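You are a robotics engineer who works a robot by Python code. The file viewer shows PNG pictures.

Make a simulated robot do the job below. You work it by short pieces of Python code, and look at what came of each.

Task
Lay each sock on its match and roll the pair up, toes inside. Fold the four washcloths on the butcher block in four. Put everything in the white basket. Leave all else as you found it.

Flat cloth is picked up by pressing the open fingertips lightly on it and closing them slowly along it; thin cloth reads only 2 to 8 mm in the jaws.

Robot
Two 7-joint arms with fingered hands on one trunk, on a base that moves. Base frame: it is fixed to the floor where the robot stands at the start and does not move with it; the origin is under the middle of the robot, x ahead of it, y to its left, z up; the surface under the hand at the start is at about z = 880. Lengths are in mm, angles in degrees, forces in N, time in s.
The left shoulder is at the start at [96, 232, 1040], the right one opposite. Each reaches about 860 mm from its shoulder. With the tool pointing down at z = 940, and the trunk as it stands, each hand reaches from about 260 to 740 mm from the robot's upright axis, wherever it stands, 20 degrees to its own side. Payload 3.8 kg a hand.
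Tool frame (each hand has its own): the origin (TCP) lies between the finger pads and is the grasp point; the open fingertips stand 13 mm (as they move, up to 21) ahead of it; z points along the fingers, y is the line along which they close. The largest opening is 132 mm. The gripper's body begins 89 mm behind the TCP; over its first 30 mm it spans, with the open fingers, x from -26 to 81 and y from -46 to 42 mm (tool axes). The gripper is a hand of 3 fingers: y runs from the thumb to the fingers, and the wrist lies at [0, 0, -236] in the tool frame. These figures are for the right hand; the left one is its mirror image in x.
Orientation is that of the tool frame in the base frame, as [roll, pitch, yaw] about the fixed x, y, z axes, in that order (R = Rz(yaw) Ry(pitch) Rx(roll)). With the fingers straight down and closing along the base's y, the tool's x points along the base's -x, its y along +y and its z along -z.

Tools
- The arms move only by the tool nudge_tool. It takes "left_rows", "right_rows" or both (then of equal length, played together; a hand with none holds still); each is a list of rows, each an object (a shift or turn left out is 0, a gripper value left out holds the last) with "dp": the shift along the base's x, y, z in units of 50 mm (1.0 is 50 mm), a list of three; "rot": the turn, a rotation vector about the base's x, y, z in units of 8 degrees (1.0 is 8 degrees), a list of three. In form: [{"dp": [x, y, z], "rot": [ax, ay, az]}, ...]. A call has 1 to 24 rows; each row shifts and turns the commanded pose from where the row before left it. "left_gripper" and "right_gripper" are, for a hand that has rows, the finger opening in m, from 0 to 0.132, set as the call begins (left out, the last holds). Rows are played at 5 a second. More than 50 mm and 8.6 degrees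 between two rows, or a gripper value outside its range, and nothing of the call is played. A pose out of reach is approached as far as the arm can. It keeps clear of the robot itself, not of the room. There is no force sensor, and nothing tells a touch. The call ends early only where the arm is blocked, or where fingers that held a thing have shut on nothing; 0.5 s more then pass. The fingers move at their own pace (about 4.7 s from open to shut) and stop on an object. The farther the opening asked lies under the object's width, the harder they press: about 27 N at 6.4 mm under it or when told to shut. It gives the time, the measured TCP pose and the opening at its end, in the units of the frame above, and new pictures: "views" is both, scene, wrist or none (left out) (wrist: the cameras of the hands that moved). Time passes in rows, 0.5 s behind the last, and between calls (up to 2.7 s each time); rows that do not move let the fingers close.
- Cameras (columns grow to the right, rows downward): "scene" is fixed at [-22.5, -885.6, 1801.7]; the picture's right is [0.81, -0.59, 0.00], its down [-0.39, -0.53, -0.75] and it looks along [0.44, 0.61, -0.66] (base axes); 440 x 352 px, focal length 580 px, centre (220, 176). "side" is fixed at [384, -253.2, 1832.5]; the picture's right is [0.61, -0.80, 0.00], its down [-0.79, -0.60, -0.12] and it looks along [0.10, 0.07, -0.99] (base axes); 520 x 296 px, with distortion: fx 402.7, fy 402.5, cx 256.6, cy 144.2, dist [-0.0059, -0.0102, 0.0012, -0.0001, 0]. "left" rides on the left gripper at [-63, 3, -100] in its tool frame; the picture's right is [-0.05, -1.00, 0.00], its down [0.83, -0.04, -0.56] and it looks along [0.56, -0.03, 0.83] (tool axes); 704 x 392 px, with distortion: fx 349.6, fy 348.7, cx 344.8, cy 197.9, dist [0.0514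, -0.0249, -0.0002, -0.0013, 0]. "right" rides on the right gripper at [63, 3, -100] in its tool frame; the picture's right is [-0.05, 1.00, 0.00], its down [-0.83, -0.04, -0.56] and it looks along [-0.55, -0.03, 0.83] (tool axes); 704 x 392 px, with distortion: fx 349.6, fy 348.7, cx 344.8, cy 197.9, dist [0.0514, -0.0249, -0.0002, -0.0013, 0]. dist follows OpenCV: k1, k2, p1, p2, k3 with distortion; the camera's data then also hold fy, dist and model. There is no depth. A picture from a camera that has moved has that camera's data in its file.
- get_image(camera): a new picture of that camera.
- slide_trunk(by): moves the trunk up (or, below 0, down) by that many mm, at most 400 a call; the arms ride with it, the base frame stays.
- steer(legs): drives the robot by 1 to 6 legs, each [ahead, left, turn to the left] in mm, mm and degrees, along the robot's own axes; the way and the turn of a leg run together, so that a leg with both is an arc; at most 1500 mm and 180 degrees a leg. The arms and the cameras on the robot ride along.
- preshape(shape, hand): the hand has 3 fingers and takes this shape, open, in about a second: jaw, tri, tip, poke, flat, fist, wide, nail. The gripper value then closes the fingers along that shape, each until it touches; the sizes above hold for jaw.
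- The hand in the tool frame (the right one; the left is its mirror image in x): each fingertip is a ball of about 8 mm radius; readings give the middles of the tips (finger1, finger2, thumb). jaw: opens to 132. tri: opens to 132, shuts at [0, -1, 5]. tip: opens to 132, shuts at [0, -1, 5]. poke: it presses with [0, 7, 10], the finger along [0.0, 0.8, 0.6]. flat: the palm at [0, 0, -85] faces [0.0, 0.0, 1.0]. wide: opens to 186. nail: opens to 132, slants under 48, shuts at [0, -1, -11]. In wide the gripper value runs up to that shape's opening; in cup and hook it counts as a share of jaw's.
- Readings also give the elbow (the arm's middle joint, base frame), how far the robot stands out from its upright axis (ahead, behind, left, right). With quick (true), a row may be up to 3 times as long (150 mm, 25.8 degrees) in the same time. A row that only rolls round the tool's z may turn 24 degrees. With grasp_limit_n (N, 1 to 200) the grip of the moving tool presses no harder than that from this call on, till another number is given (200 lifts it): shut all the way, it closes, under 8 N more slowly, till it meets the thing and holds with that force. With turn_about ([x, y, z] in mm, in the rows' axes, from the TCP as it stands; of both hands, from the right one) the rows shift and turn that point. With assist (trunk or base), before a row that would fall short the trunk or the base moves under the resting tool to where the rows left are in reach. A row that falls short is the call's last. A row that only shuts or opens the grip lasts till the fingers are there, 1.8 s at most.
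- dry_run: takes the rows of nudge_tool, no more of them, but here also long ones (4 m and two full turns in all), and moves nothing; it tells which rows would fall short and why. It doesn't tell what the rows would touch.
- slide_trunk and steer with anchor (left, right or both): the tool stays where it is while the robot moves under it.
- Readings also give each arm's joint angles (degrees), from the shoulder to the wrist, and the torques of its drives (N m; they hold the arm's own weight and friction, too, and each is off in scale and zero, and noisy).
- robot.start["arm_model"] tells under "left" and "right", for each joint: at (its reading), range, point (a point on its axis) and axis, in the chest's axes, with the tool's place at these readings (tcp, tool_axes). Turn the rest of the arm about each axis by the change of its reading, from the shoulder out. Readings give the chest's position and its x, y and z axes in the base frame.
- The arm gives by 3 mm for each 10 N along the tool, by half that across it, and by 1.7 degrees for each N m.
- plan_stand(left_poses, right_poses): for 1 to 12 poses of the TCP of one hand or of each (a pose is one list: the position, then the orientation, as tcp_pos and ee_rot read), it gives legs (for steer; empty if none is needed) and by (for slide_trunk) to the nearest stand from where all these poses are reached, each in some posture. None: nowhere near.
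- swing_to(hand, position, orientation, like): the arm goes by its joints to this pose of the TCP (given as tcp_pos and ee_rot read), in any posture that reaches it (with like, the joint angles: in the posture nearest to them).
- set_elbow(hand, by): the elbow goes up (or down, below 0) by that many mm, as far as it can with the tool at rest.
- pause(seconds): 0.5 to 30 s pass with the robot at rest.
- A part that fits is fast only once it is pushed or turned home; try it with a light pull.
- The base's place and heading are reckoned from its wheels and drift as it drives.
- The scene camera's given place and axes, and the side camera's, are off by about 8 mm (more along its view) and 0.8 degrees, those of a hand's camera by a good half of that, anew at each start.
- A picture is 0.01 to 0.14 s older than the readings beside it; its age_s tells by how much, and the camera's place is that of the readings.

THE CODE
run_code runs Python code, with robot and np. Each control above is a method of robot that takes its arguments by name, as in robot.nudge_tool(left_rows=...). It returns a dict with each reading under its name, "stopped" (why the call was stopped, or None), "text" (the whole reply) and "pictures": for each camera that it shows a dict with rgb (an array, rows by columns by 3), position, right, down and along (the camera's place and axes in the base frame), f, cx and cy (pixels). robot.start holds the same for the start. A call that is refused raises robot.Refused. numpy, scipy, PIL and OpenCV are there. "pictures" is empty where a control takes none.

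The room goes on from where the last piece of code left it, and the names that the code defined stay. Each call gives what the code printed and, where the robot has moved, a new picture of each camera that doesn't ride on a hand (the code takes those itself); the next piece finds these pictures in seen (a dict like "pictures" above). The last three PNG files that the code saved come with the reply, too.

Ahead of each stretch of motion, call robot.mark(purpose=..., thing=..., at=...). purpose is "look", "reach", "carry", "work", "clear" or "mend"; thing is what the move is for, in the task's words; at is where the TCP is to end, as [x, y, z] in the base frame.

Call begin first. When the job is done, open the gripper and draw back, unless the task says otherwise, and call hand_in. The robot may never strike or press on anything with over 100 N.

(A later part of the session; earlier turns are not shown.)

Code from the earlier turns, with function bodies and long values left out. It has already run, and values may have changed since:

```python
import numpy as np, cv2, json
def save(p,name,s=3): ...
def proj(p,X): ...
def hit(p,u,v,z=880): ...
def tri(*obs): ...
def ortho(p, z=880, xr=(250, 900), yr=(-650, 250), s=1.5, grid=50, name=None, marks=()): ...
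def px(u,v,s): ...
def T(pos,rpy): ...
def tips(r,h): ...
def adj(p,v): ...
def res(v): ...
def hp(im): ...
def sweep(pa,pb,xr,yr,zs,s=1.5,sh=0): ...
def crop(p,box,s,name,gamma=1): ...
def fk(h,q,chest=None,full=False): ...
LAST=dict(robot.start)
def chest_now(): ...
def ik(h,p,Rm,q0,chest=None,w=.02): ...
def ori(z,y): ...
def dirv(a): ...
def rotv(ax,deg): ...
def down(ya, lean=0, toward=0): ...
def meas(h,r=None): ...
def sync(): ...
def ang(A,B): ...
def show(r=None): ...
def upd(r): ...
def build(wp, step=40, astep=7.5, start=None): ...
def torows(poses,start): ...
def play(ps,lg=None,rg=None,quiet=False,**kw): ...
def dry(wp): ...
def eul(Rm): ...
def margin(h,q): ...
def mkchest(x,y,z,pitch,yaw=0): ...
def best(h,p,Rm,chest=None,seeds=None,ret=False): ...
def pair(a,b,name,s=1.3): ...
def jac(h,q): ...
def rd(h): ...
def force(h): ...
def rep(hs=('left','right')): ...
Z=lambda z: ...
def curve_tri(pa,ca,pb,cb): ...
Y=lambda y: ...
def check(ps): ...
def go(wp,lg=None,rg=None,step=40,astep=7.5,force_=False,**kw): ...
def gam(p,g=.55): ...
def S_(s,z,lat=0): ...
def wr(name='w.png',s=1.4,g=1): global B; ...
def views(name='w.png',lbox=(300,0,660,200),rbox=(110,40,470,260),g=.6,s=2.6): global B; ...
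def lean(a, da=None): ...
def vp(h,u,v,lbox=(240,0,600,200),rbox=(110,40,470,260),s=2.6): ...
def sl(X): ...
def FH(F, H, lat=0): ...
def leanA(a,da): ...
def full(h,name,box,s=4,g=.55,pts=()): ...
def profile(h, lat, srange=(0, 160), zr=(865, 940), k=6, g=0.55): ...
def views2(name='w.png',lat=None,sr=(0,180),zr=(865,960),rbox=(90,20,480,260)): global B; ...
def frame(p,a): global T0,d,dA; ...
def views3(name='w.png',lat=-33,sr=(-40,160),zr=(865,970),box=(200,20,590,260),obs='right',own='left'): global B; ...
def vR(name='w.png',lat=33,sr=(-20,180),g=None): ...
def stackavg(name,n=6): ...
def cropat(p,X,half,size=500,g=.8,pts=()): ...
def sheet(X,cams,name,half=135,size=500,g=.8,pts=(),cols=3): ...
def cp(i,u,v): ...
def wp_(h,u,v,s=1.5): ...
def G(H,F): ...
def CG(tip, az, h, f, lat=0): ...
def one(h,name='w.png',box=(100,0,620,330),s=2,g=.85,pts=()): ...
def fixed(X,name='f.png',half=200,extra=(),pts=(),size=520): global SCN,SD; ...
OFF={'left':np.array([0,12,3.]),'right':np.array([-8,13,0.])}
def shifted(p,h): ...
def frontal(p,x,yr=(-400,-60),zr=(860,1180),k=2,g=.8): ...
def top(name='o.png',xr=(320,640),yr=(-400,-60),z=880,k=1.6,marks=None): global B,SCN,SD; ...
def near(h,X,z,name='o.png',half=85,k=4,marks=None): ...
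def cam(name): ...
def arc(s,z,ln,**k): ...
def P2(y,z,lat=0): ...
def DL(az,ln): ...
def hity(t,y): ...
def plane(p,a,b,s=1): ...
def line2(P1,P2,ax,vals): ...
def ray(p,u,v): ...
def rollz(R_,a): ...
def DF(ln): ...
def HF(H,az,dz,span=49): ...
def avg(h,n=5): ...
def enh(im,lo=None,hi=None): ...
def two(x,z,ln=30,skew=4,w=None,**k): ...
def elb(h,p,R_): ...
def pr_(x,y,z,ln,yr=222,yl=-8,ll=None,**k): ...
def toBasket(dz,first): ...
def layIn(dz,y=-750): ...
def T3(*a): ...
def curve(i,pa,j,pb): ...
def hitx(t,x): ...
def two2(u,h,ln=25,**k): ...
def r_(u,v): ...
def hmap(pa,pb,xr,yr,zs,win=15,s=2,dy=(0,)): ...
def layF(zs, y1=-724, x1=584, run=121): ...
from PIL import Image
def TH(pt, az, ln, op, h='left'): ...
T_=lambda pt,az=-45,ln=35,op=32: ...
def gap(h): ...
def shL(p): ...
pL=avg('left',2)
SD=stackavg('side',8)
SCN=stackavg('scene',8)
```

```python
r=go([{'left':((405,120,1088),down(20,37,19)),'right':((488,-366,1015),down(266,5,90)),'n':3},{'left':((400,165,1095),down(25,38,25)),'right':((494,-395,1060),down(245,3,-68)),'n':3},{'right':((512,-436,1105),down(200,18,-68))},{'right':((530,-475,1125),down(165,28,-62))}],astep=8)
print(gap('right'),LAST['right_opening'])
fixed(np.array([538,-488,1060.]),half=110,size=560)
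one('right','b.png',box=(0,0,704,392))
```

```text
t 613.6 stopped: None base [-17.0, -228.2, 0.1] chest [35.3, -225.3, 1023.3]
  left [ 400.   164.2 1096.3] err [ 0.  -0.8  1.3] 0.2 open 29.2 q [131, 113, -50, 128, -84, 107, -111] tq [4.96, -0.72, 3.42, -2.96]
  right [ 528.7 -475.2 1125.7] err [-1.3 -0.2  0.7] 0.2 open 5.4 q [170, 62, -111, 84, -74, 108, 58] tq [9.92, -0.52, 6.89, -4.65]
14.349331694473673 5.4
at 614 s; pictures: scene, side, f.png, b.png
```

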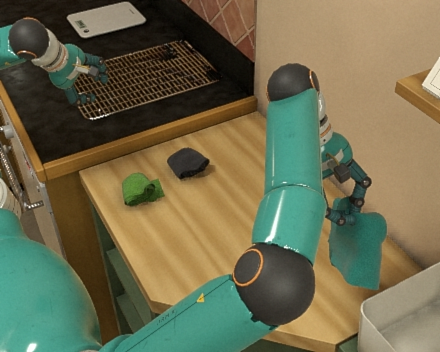

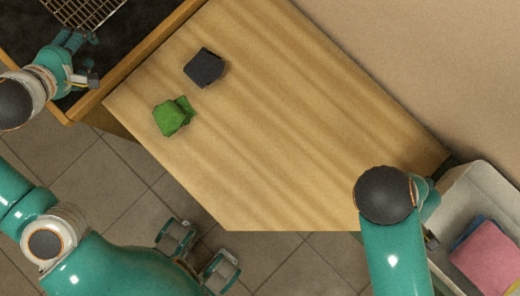

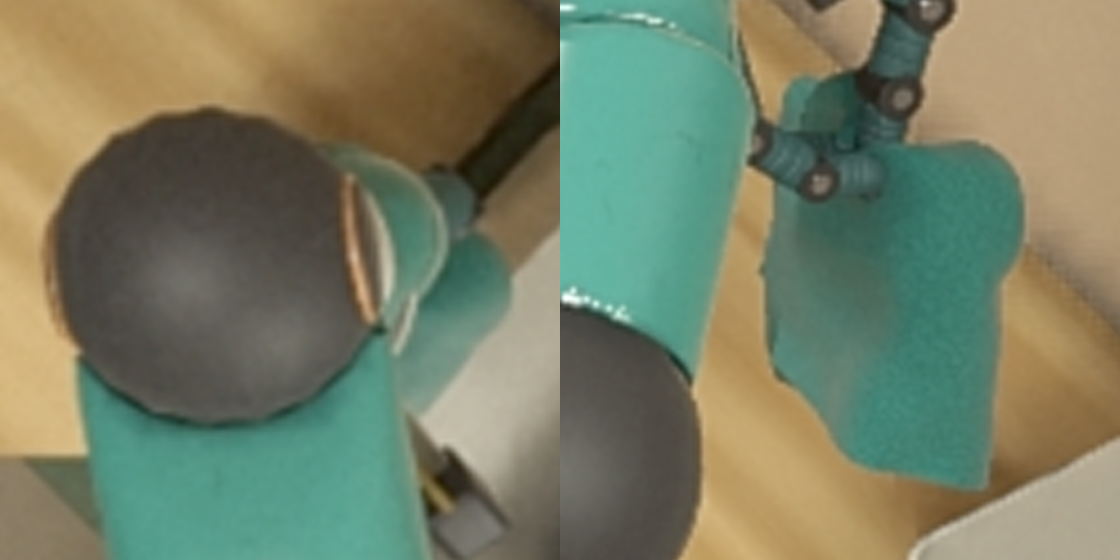

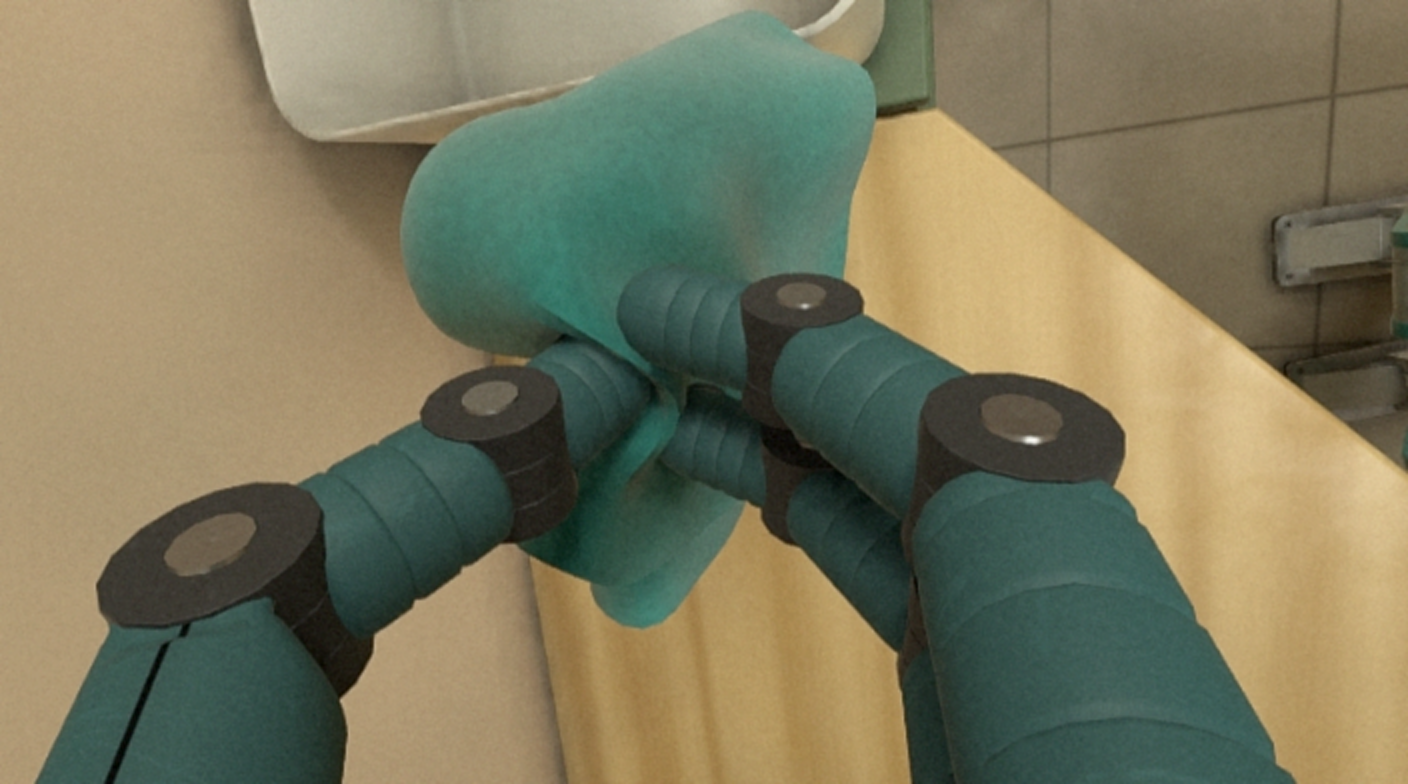

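```python
r=go([{'right':((550,-535,1140),down(138,43,-60))},{'right':((566,-620,1140),down(108,50,-66))},{'right':((566,-710,1130),down(90,51,-85))},{'right':((552,-780,1118),DF(50)),'n':3}],astep=7)
print(gap('right'),LAST['right_opening'])
pr=avg('right',2)
Image.fromarray(gam(pr,0.75)['rgb']).resize((1408,784),Image.LANCZOS).save('a.png')
SD=stackavg('side',4)
Image.fromarray(gam(SD,0.8)['rgb'][176:296,400:520]).resize((840,840),Image.BICUBIC).save('b.png')
```

```text
t 618.1 stopped: None base [-17.0, -228.2, 0.1] chest [35.5, -225.4, 1022.5]
  left [ 400.   164.  1096.5] err [ 0.  -1.   1.5] 0.2 open 29.2 q [131, 113, -50, 128, -83, 108, -111] tq [4.89, -1.08, 3.29, -2.89]
  right [ 550.6 -780.5 1118.7] err [-1.4 -0.5  0.7] 0.2 open 5.4 q [158, 73, -119, 61, -109, 112, 96] tq [10.82, -2.28, 6.22, -3.03]
14.04834360945519 5.4
at 620 s; pictures: scene, side, a.png, b.png
```

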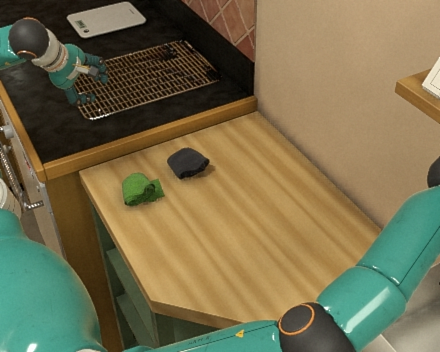

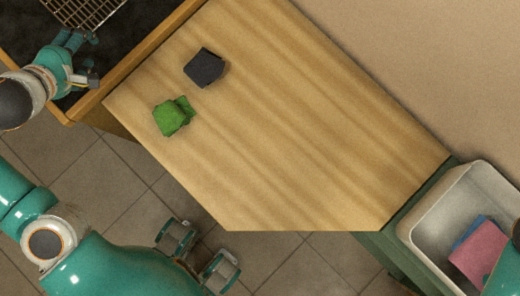

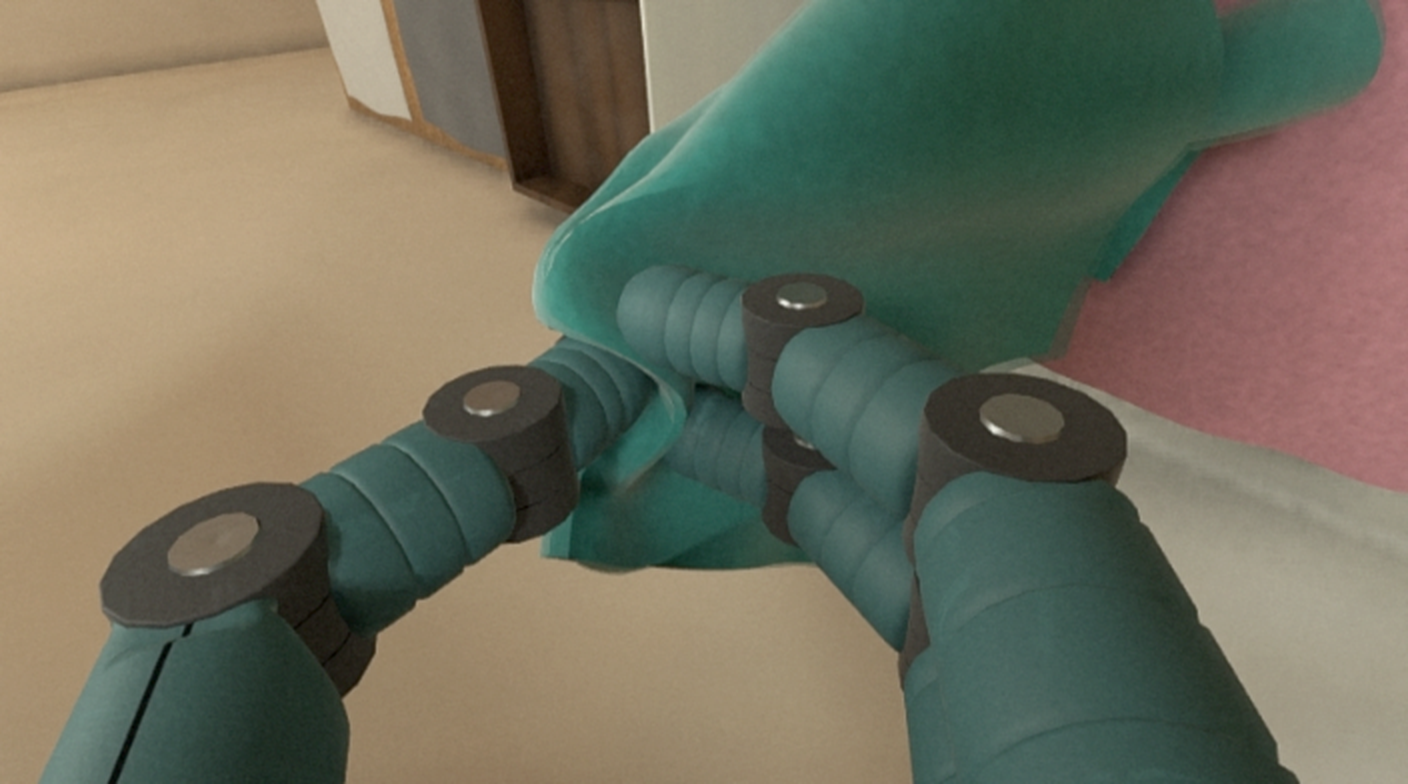

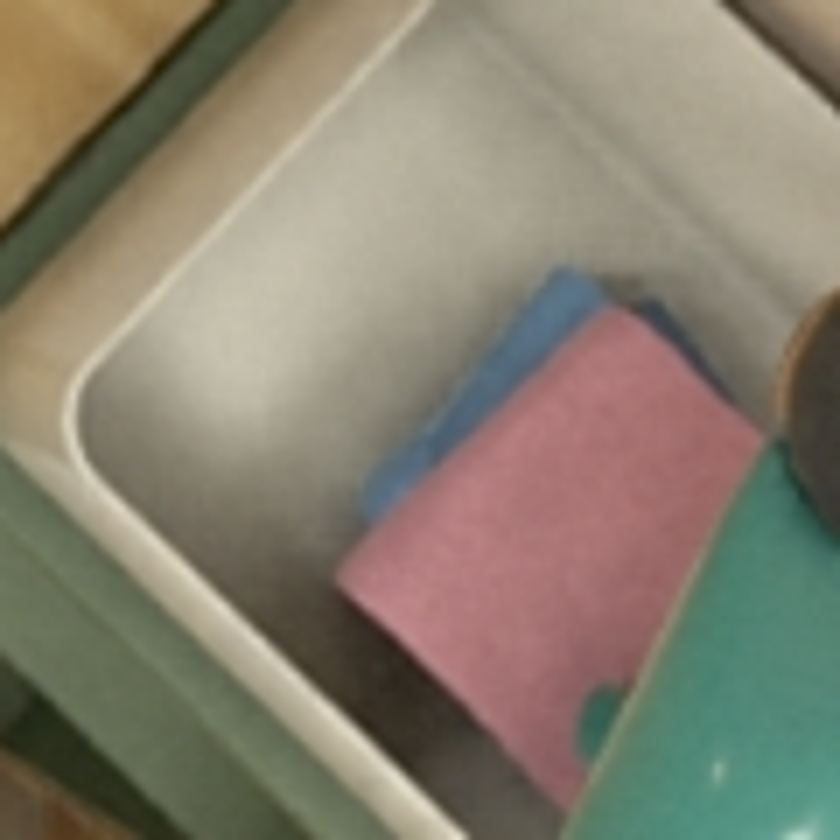

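```python
pr=cam('right');pw=shifted(pr,'right')
Image.fromarray(gam(pr,0.75)['rgb']).resize((1408,784),Image.LANCZOS).save('a.png')
X,e=tri((SD,400+590/7,176+700/7),(pw,690,25));print(X+OFF['right'],e)
for uv in [(1380,40),(1200,145),(1105,278),(1058,355),(1215,30)]:
    print(uv,[np.round(hit(pr,uv[0]/2,uv[1]/2,z)) for z in (1020,1000,985)])
for uv in [(535,300),(700,110),(800,5),(545,555),(800,565)]:
    print(uv,[np.round(hit(pr,uv[0]/2,uv[1]/2,z)) for z in (1120,1100,1080,1060)])
print(pr['position'])
```

```text
[ 516.43783025 -719.61030416 1017.2910758 ] [0.4415224150556681, 0.44152241505557227]
(1380, 40) [array([ 515., -719., 1020.]), array([ 517., -723., 1000.]), array([ 519., -726.,  985.])]
(1200, 145) [array([ 531., -740., 1020.]), array([ 536., -747., 1000.]), array([ 539., -751.,  985.])]
(1105, 278) [array([ 559., -753., 1020.]), array([ 567., -760., 1000.]), array([ 573., -766.,  985.])]
(1058, 355) [array([ 580., -760., 1020.]), array([ 591., -769., 1000.]), array([ 599., -775.,  985.])]
(1215, 30) [array([ 512., -742., 1020.]), array([ 514., -748., 1000.]), array([ 516., -753.,  985.])]
(535, 300) [array([ 545., -823., 1120.]), array([ 561., -868., 1100.]), array([ 577., -913., 1080.]), array([ 594., -958., 1060.])]
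(700, 110) [array([ 507., -762., 1120.]), array([ 511., -786., 1100.]), array([ 514., -811., 1080.]), array([ 518., -835., 1060.])]
(800, 5) [array([ 498., -745., 1120.]), array([ 498., -764., 1100.]), array([ 498., -782., 1080.]), array([ 499., -801., 1060.])]
(545, 555) [array([ 638., -862., 1120.]), array([ 686., -921., 1100.]), array([ 735., -980., 1080.]), array([  783., -1038.,  1060.])]
(800, 565) [array([ 573., -751., 1120.]), array([ 599., -771., 1100.]), array([ 626., -792., 1080.]), array([ 652., -812., 1060.])]
[ 496.99104757 -691.82960779 1178.17395469]
at 622 s; pictures: a.png
```

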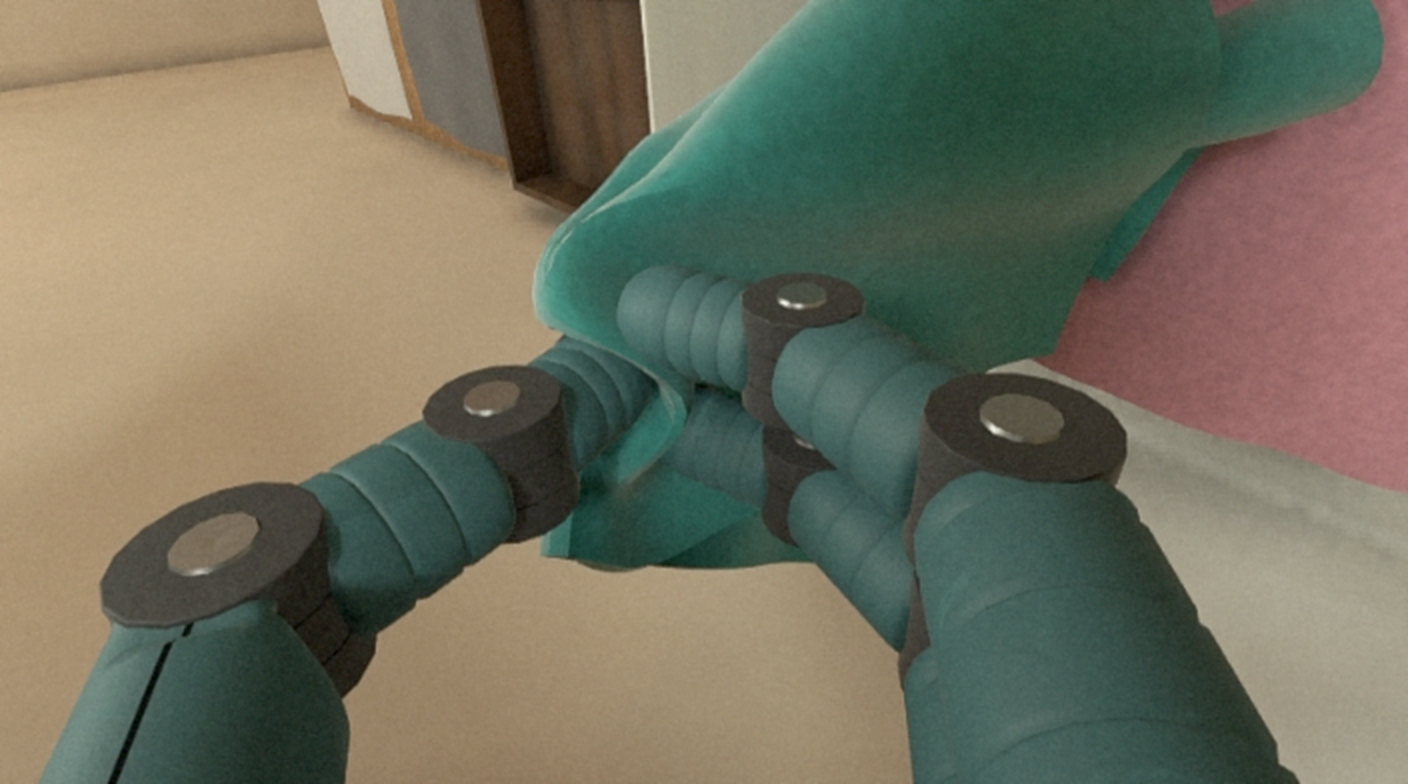

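```python
r=go([{'right':((548,-844,1112),DF(49)),'n':3},{'right':((548,-848,1076),DF(48)),'n':3}],quiet=True)
pr0=cam('right')
r=go([{'right':((552,-816,1078),DF(48)),'n':2},{'right':((556,-785,1079),DF(48)),'n':2},{'right':((559,-750,1072),DF(48)),'n':2}],quiet=True)
pr=cam('right')
Image.fromarray(np.vstack([gam(pr0,0.75)['rgb'],gam(pr,0.75)['rgb']])).resize((1232,1372),Image.LANCZOS).save('a.png')
print(gap('right'),LAST['right_opening'])
```

```text
14.04983437115649 5.4
at 626 s; pictures: scene, side, a.png
```

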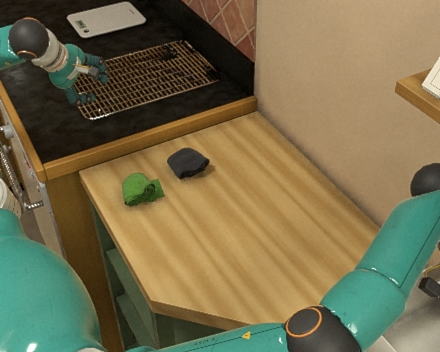

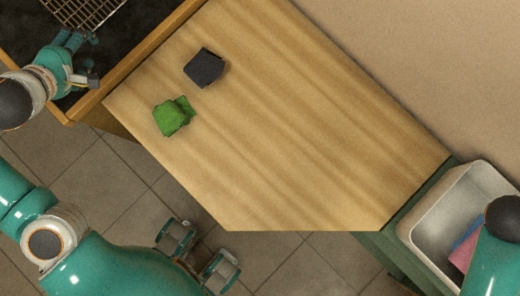

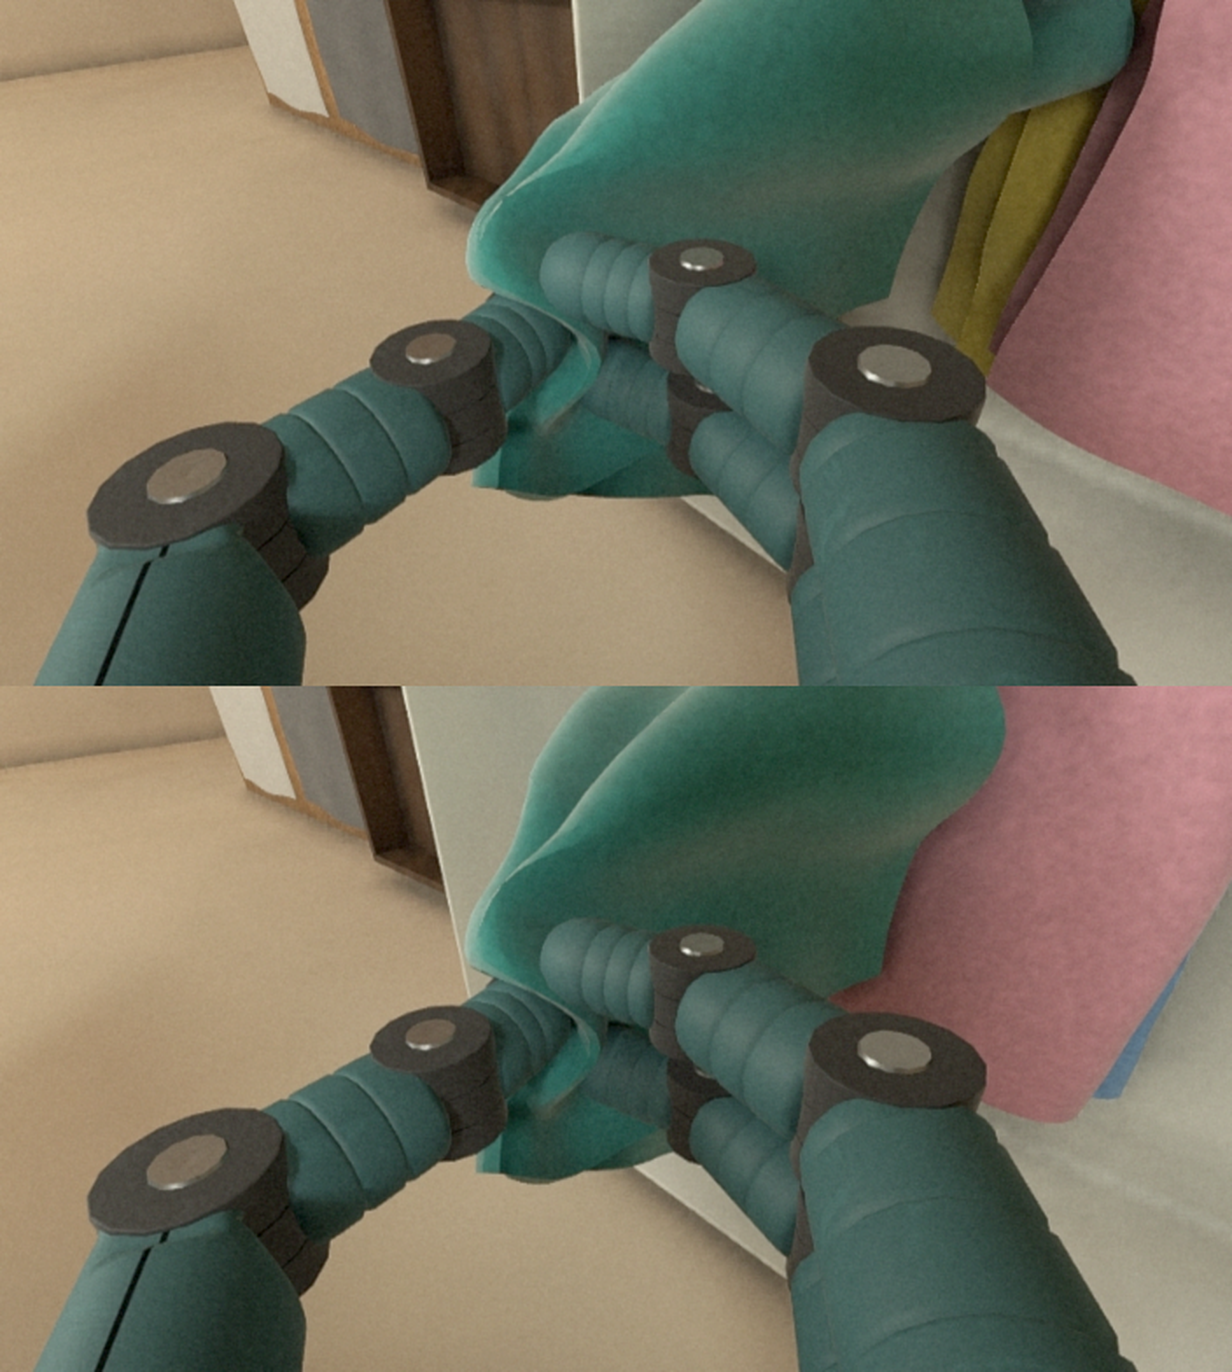

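```python
for uv in [(571,31),(555,60),(526,94),(510,130),(503,168)]:
    print(uv,[np.round(hit(pr,uv[0],uv[1],z)) for z in (990,980,970)])
for uv in [(700,50),(670,140),(620,245)]:
    print('pink spine',np.round(hit(pr,uv[0],uv[1],955)))
print(pr['position'])
Image.fromarray(gam(pr,0.75)['rgb']).resize((1408,784),Image.LANCZOS).save('a.png')
# stereo between the last two views of the lower edge is not valid (cloth moved); use the shadow instead
```

```text
(571, 31) [array([ 522., -713.,  990.]), array([ 523., -717.,  980.]), array([ 524., -720.,  970.])]
(555, 60) [array([ 531., -717.,  990.]), array([ 533., -720.,  980.]), array([ 535., -724.,  970.])]
(526, 94) [array([ 544., -725.,  990.]), array([ 546., -730.,  980.]), array([ 549., -734.,  970.])]
(510, 130) [array([ 559., -730.,  990.]), array([ 563., -735.,  980.]), array([ 567., -740.,  970.])]
(503, 168) [array([ 577., -732.,  990.]), array([ 582., -737.,  980.]), array([ 587., -741.,  970.])]
pink spine [ 534. -683.  955.]
pink spine [ 568. -684.  955.]
pink spine [ 621. -690.  955.]
[ 504.40553674 -663.24313757 1134.35036833]
at 626 s; pictures: a.png
```

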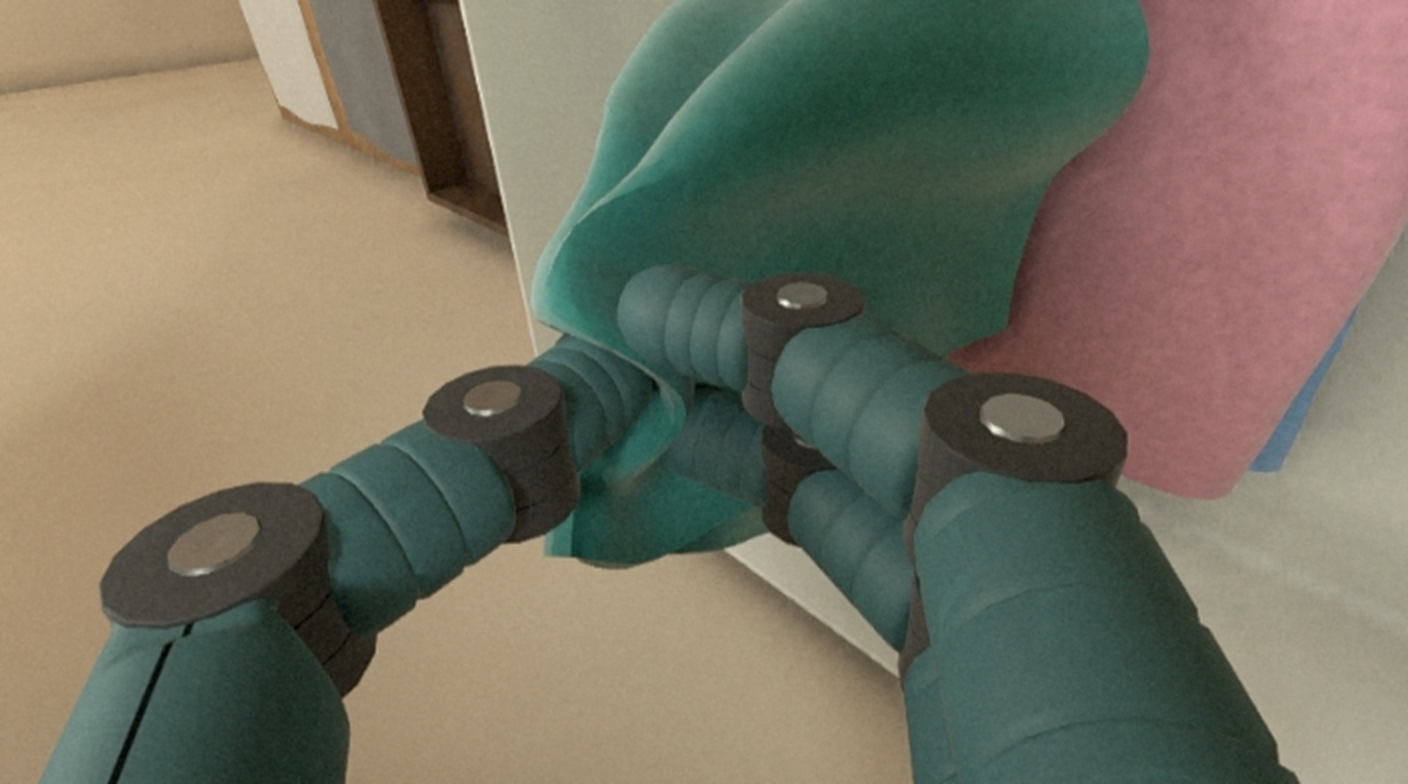

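```python
robot.mark(purpose='mend',thing='teal washcloth',at=[566,-678,993])
r=go([{'right':((556,-770,1096),DF(47)),'n':2},{'right':((551,-812,1096),DF(46)),'n':3},{'right':((551,-815,1063),DF(46)),'n':3}],quiet=True)
pr0=cam('right')
r=go([{'right':((554,-785,1063),DF(46)),'n':2},{'right':((558,-752,1059),DF(47)),'n':2}],quiet=True)
pr=cam('right')
Image.fromarray(np.vstack([gam(pr0,0.75)['rgb'],gam(pr,0.75)['rgb']])).resize((1232,1372),Image.LANCZOS).save('a.png')
print(gap('right'),LAST['right_opening'])
```

```text
14.048682282248018 5.4
at 630 s; pictures: scene, side, a.png
```

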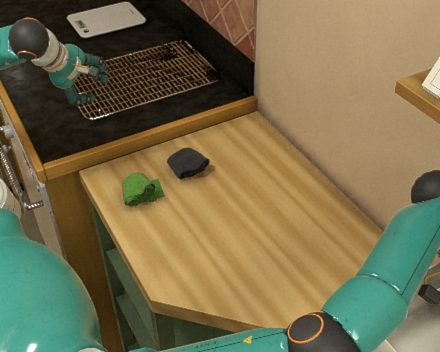

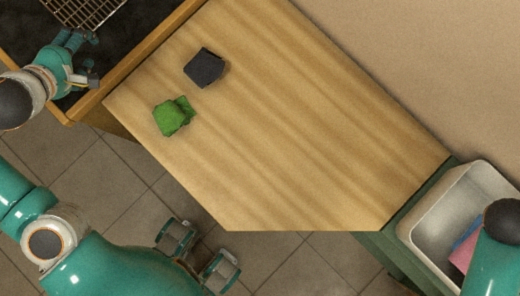

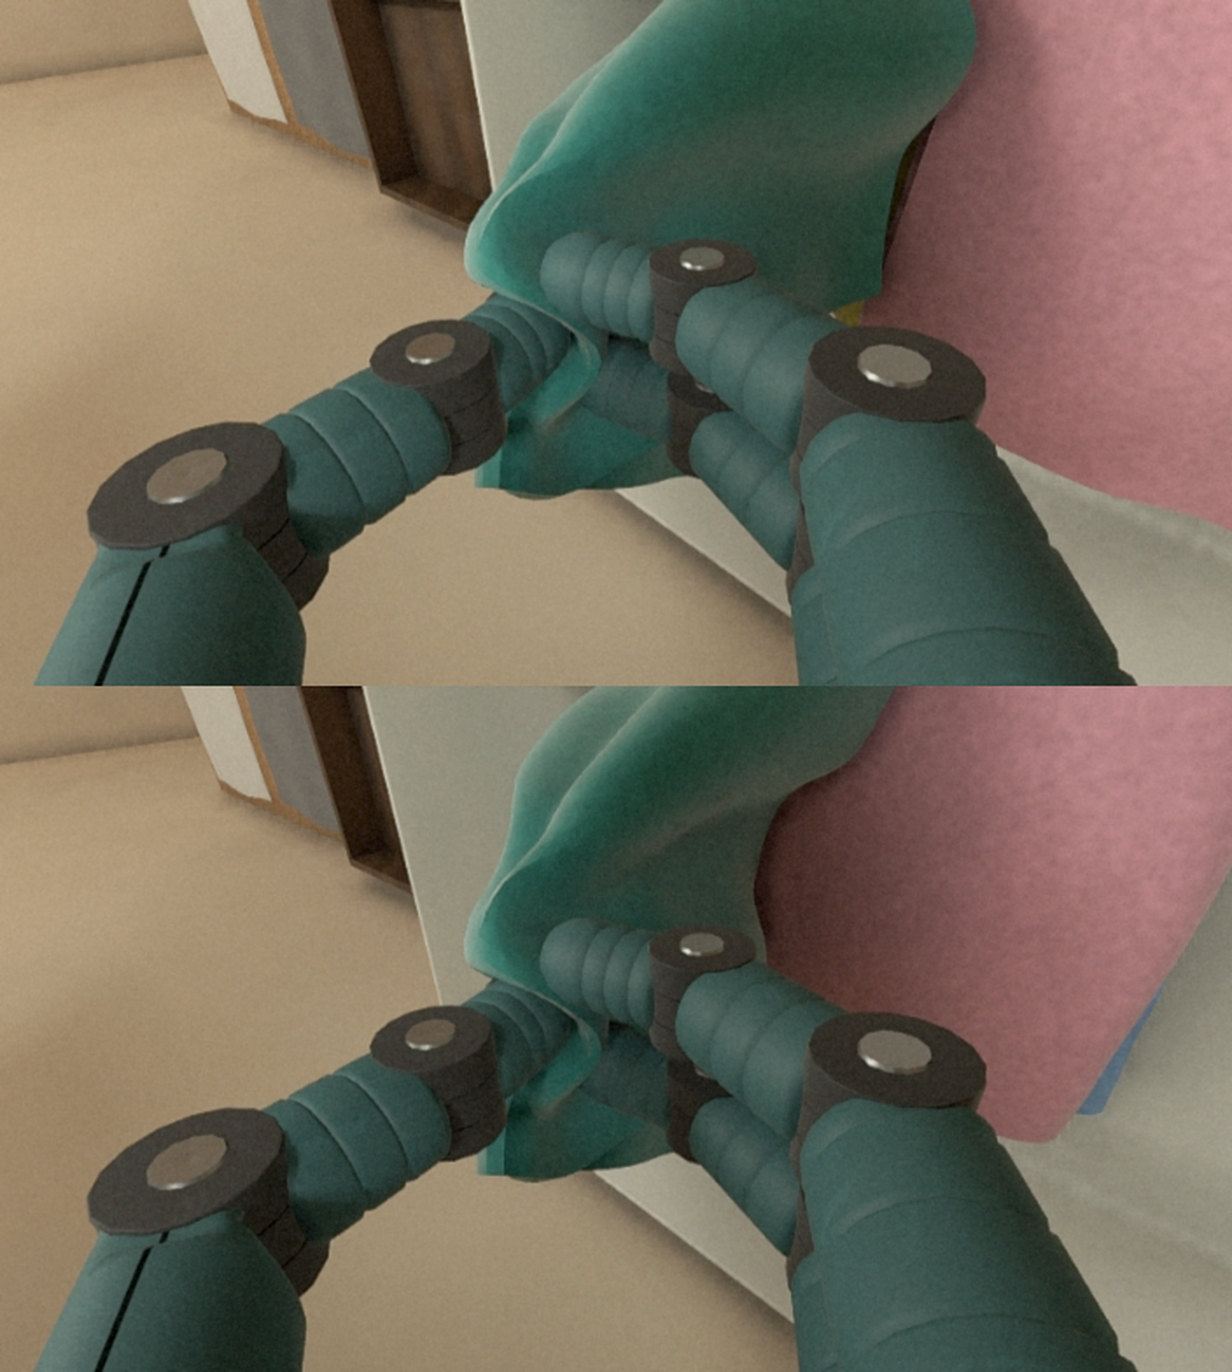

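```python
for nm,p_,off in (('land',pr0,0),('now',pr,686)):
    pts=[(975,40),(935,120),(890,200),(880,295)] if off==0 else [(888,700),(835,768),(780,805),(755,890),(765,955)]
    print(nm,[np.round(hit(p_,u/1.75,(v-off)/1.75,970)) for u,v in pts])
print('pink spine',[np.round(hit(pr,u/1.75,(v-686)/1.75,955)) for u,v in [(1228,850),(1150,990),(1060,1135)]])
```

```text
land [array([ 513., -785.,  970.]), array([ 529., -791.,  970.]), array([ 549., -800.,  970.]), array([ 576., -800.,  970.])]
now [array([ 513., -740.,  970.]), array([ 526., -751.,  970.]), array([ 535., -767.,  970.]), array([ 560., -775.,  970.]), array([ 580., -772.,  970.])]
pink spine [array([ 546., -678.,  955.]), array([ 577., -683.,  955.]), array([ 622., -691.,  955.])]
at 630 s; pictures: none, as the robot has not moved
```

```python
robot.mark(purpose='carry',thing='teal washcloth',at=[566,-676,992])
r=go([{'right':((562,-724,1040),DF(48)),'n':2},{'right':((565,-697,1018),DF(50)),'n':2},{'right':((566,-677,994),DF(52)),'n':2}],quiet=True)
pr=cam('right');SD=stackavg('side',4)
Image.fromarray(gam(pr,0.75)['rgb']).resize((1408,784),Image.LANCZOS).save('a.png')
Image.fromarray(gam(SD,0.8)['rgb'][176:296,400:520]).resize((840,840),Image.BICUBIC).save('b.png')
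```

```text
at 633 s; pictures: scene, side, a.png, b.png
```

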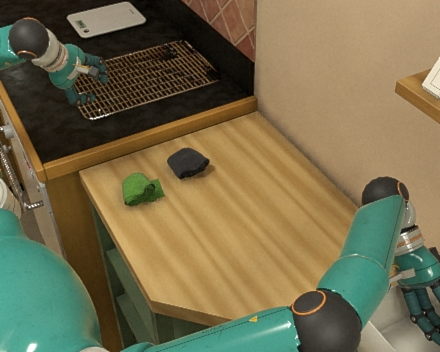

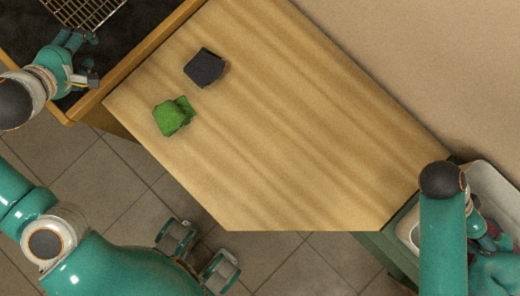

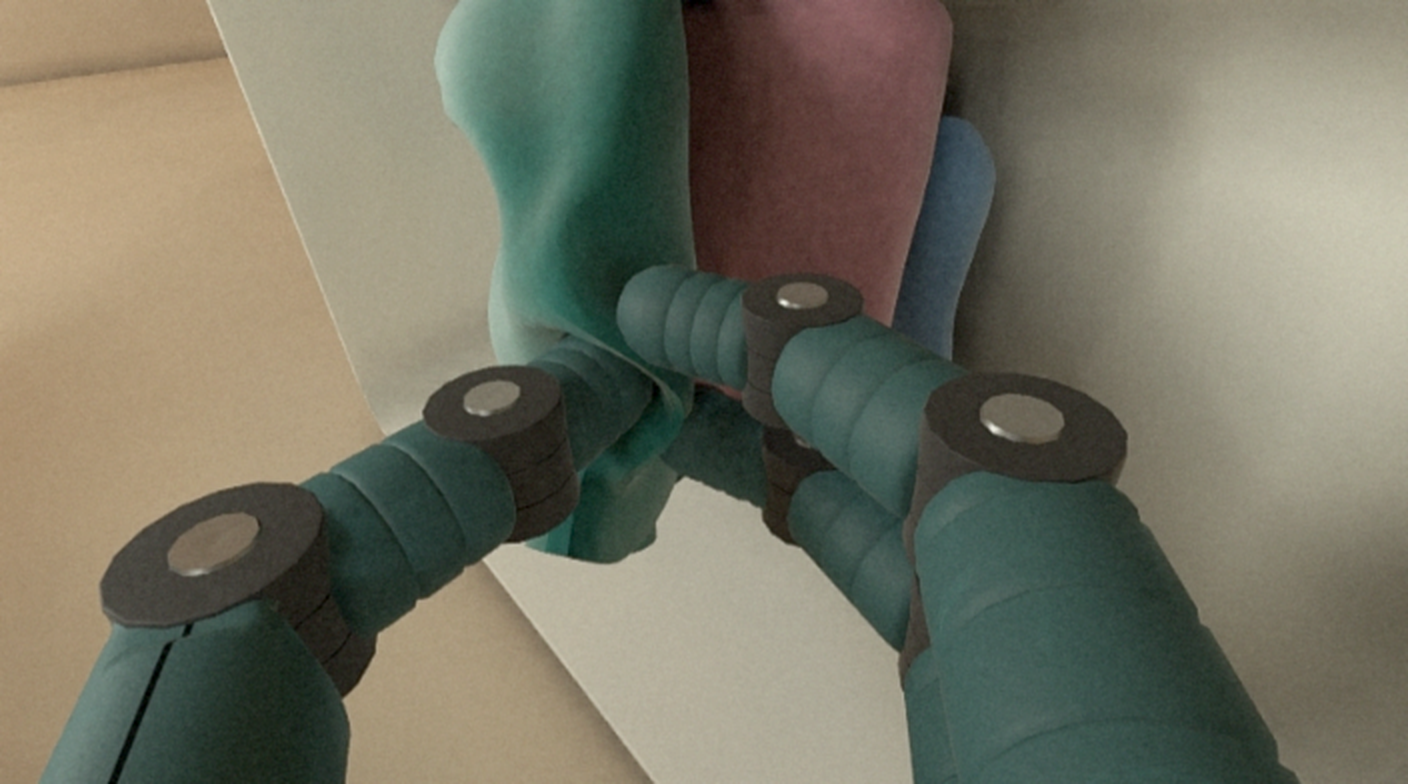

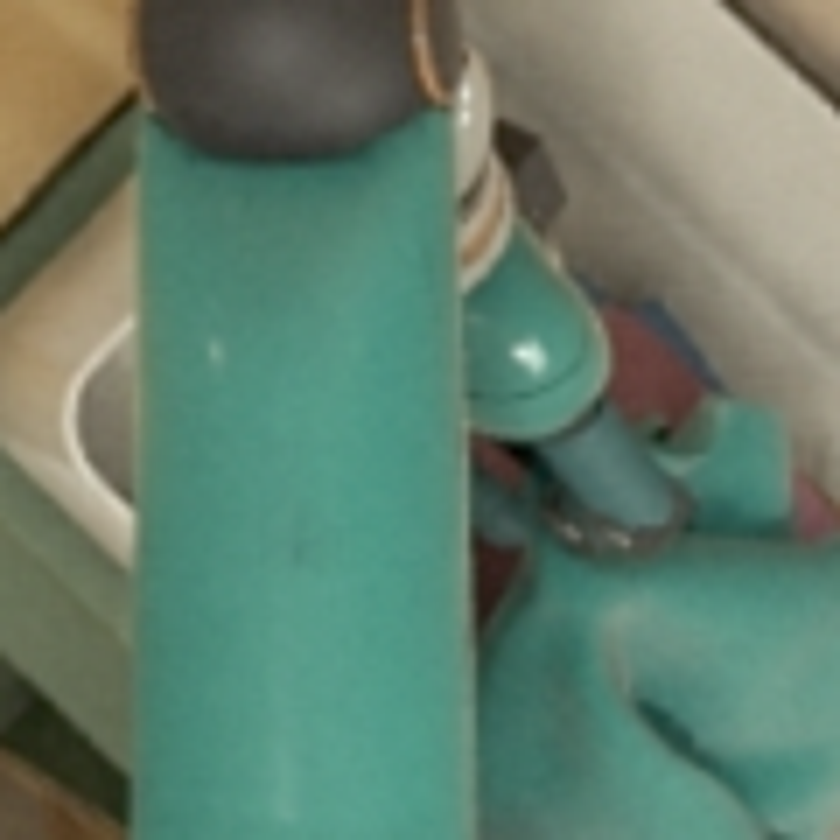

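```python
robot.mark(purpose='clear',thing='teal washcloth',at=[548,-672,1085])
r=go([{'right':((566,-675,993),DF(52)),'n':3},{'right':((566,-673,1000),None),'n':4},{'right':((568,-648,1016),DF(42)),'n':2},{'right':((560,-650,1055),DF(33))},{'right':((546,-676,1088),DF(26))}],rg=34,grasp_limit_n=200)
pA=avg('right',4)
Image.fromarray(gam(pA,0.7)['rgb']).resize((1408,784),Image.LANCZOS).save('a.png')
ortho(gam(pA,0.7),z=992,xr=(460,700),yr=(-880,-600),s=3,grid=20,name='b.png')
```

```text
t 636.5 stopped: None base [-17.0, -228.2, 0.1] chest [35.2, -225.2, 1023.6]
  left [ 399.8  164.5 1096. ] err [-0.2 -0.5  1. ] 0.1 open 29.2 q [131, 113, -50, 128, -84, 107, -111] tq [5.38, -1.18, 3.55, -3.16]
  right [ 544.5 -675.  1089.1] err [-1.5  1.   1.1] 0.3 open 35.0 q [158, 74, -110, 64, -88, 115, 108] tq [10.58, -2.5, 6.66, -2.5]
at 637 s; pictures: scene, side, a.png, b.png
```

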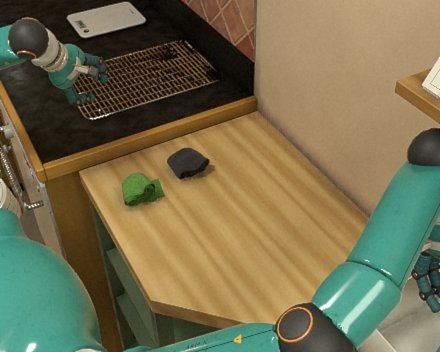

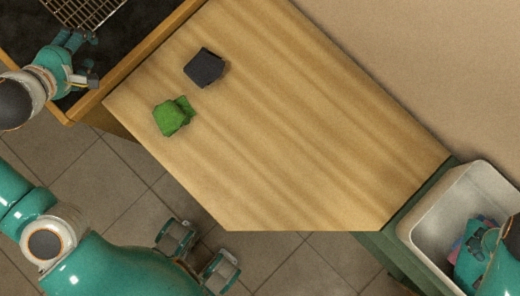

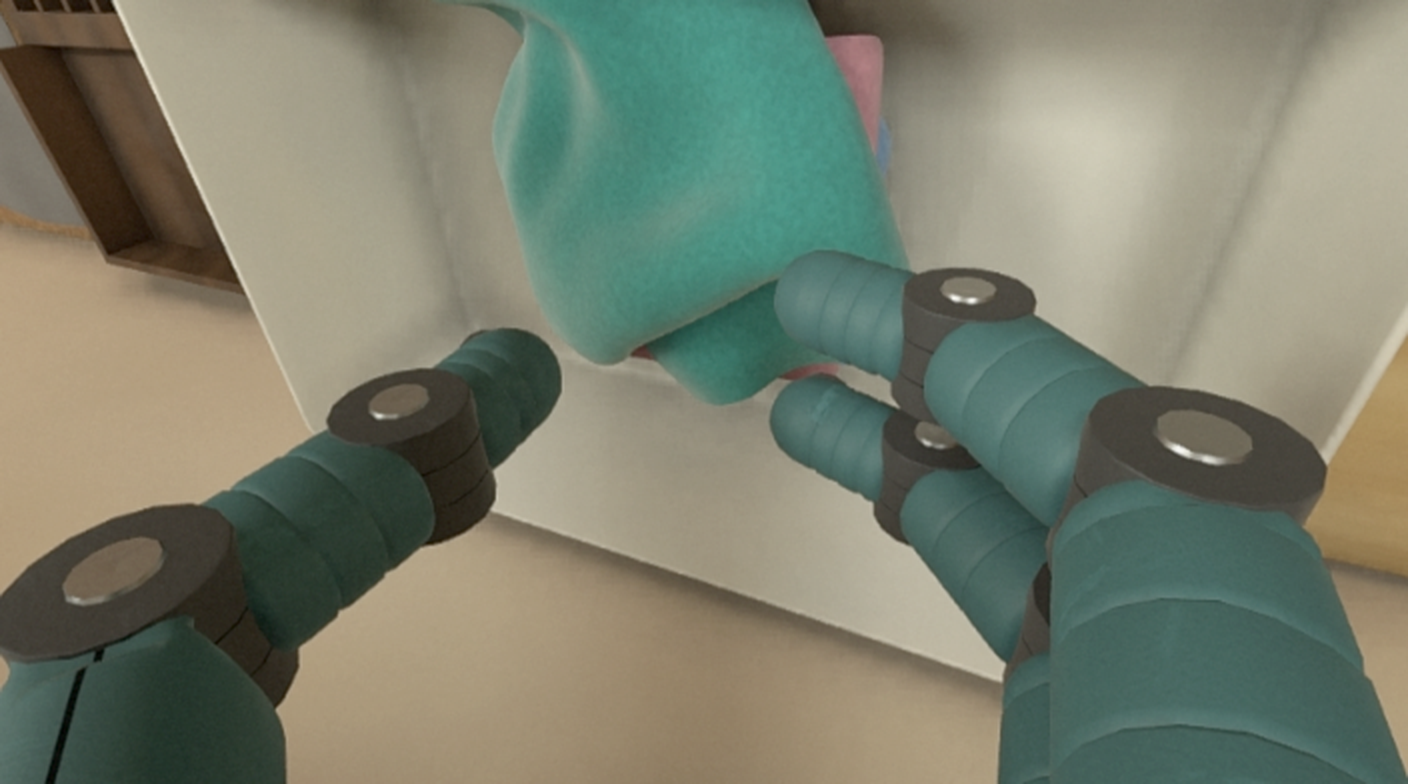

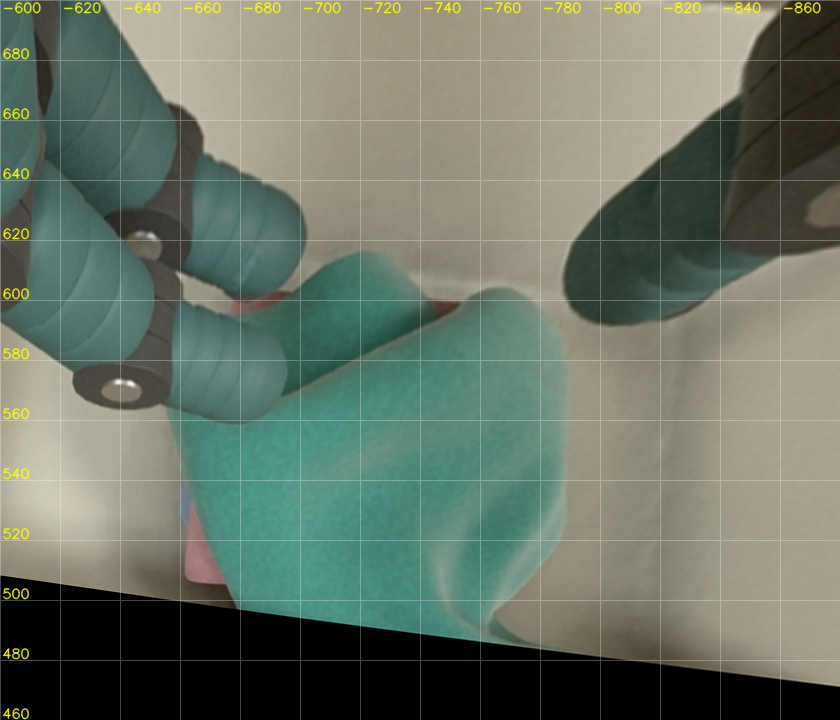

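```python
robot.mark(purpose='look',thing='teal washcloth',at=[512,-640,1100])
r=go([{'right':((512,-640,1100),DF(28))}],quiet=True)
pA2=avg('right',4);SD=stackavg('side',6)
Image.fromarray(gam(pA2,0.7)['rgb']).resize((1408,784),Image.LANCZOS).save('a.png')
Image.fromarray(gam(SD,0.8)['rgb'][176:296,400:520]).resize((840,840),Image.BICUBIC).save('b.png')
H,C=hmap(pA,pA2,(480,640),(-820,-640),np.arange(940,1050,1.5),win=11,dy=(-1,0,1))
ys=np.arange(-650,-820,-10)
print('     ',' '.join('%4d'%y for y in ys))
for x in range(630,485,-10):
    print(x,' ',' '.join(('%4d'%H[int((640-x)*2),int((-640-y)*2)] if C[int((640-x)*2),int((-640-y)*2)]>0.45 else '   .') for y in ys))
```

```text
[(np.float32(0.451), -1), (np.float32(0.474), 0), (np.float32(0.521), 1)]
      -650 -660 -670 -680 -690 -700 -710 -720 -730 -740 -750 -760 -770 -780 -790 -800 -810
630      .    .    .    .    .    .  947  965  973  971  968  941    . 1043  950  974  968
620      .    .    .  959    .    .  977  974  979  976  973  953  962  964  986  982  979
610    980    .    .    .    .  989  965  974  979  977  976  971  985  971  994  947    .
600    941  940    .  946    . 1000  970    .  953  983  979  992 1012    .    .    .    .
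590      .    .    .    . 1015    .    .  968  982  989 1030 1025    .  992    .    . 1039
580   1028 1013 1025 1031    .    .  976  988  998 1043 1000    .    .    .    . 1049 1042
570      . 1019    . 1037    .  989  994  998  997  997 1000    .    .    .    . 1025 1019
560      .    .    .    .  988  992  994  994  997  994 1033    . 1045 1040 1036  980 1030
550      .    . 1031  979  986  991  991  988  979  977    .  979 1049 1045  983  979    .
540   1022 1031 1031  974  979  979 1009  973  973  973    .  979  973  994  988  974  967
530      .    .    .  958  973  973    .    .  971  974  997  988  977  992  983  971  958
520      .    .  940  940    .  971 1049 1045 1036 1009  991  977 1000  991  976  962    .
510   1013 1012    .  941  940    . 1049 1045 1034 1027 1018  976  989  976  965    .    .
500    971  980  985    .  950    .  962    .  947  943  980  977  983    .    .    .    .
490      .    .    .    .    .    .    .    .    . 1034 1022 1012  976    .    .  958    .
at 637 s; pictures: scene, side, a.png, b.png
```

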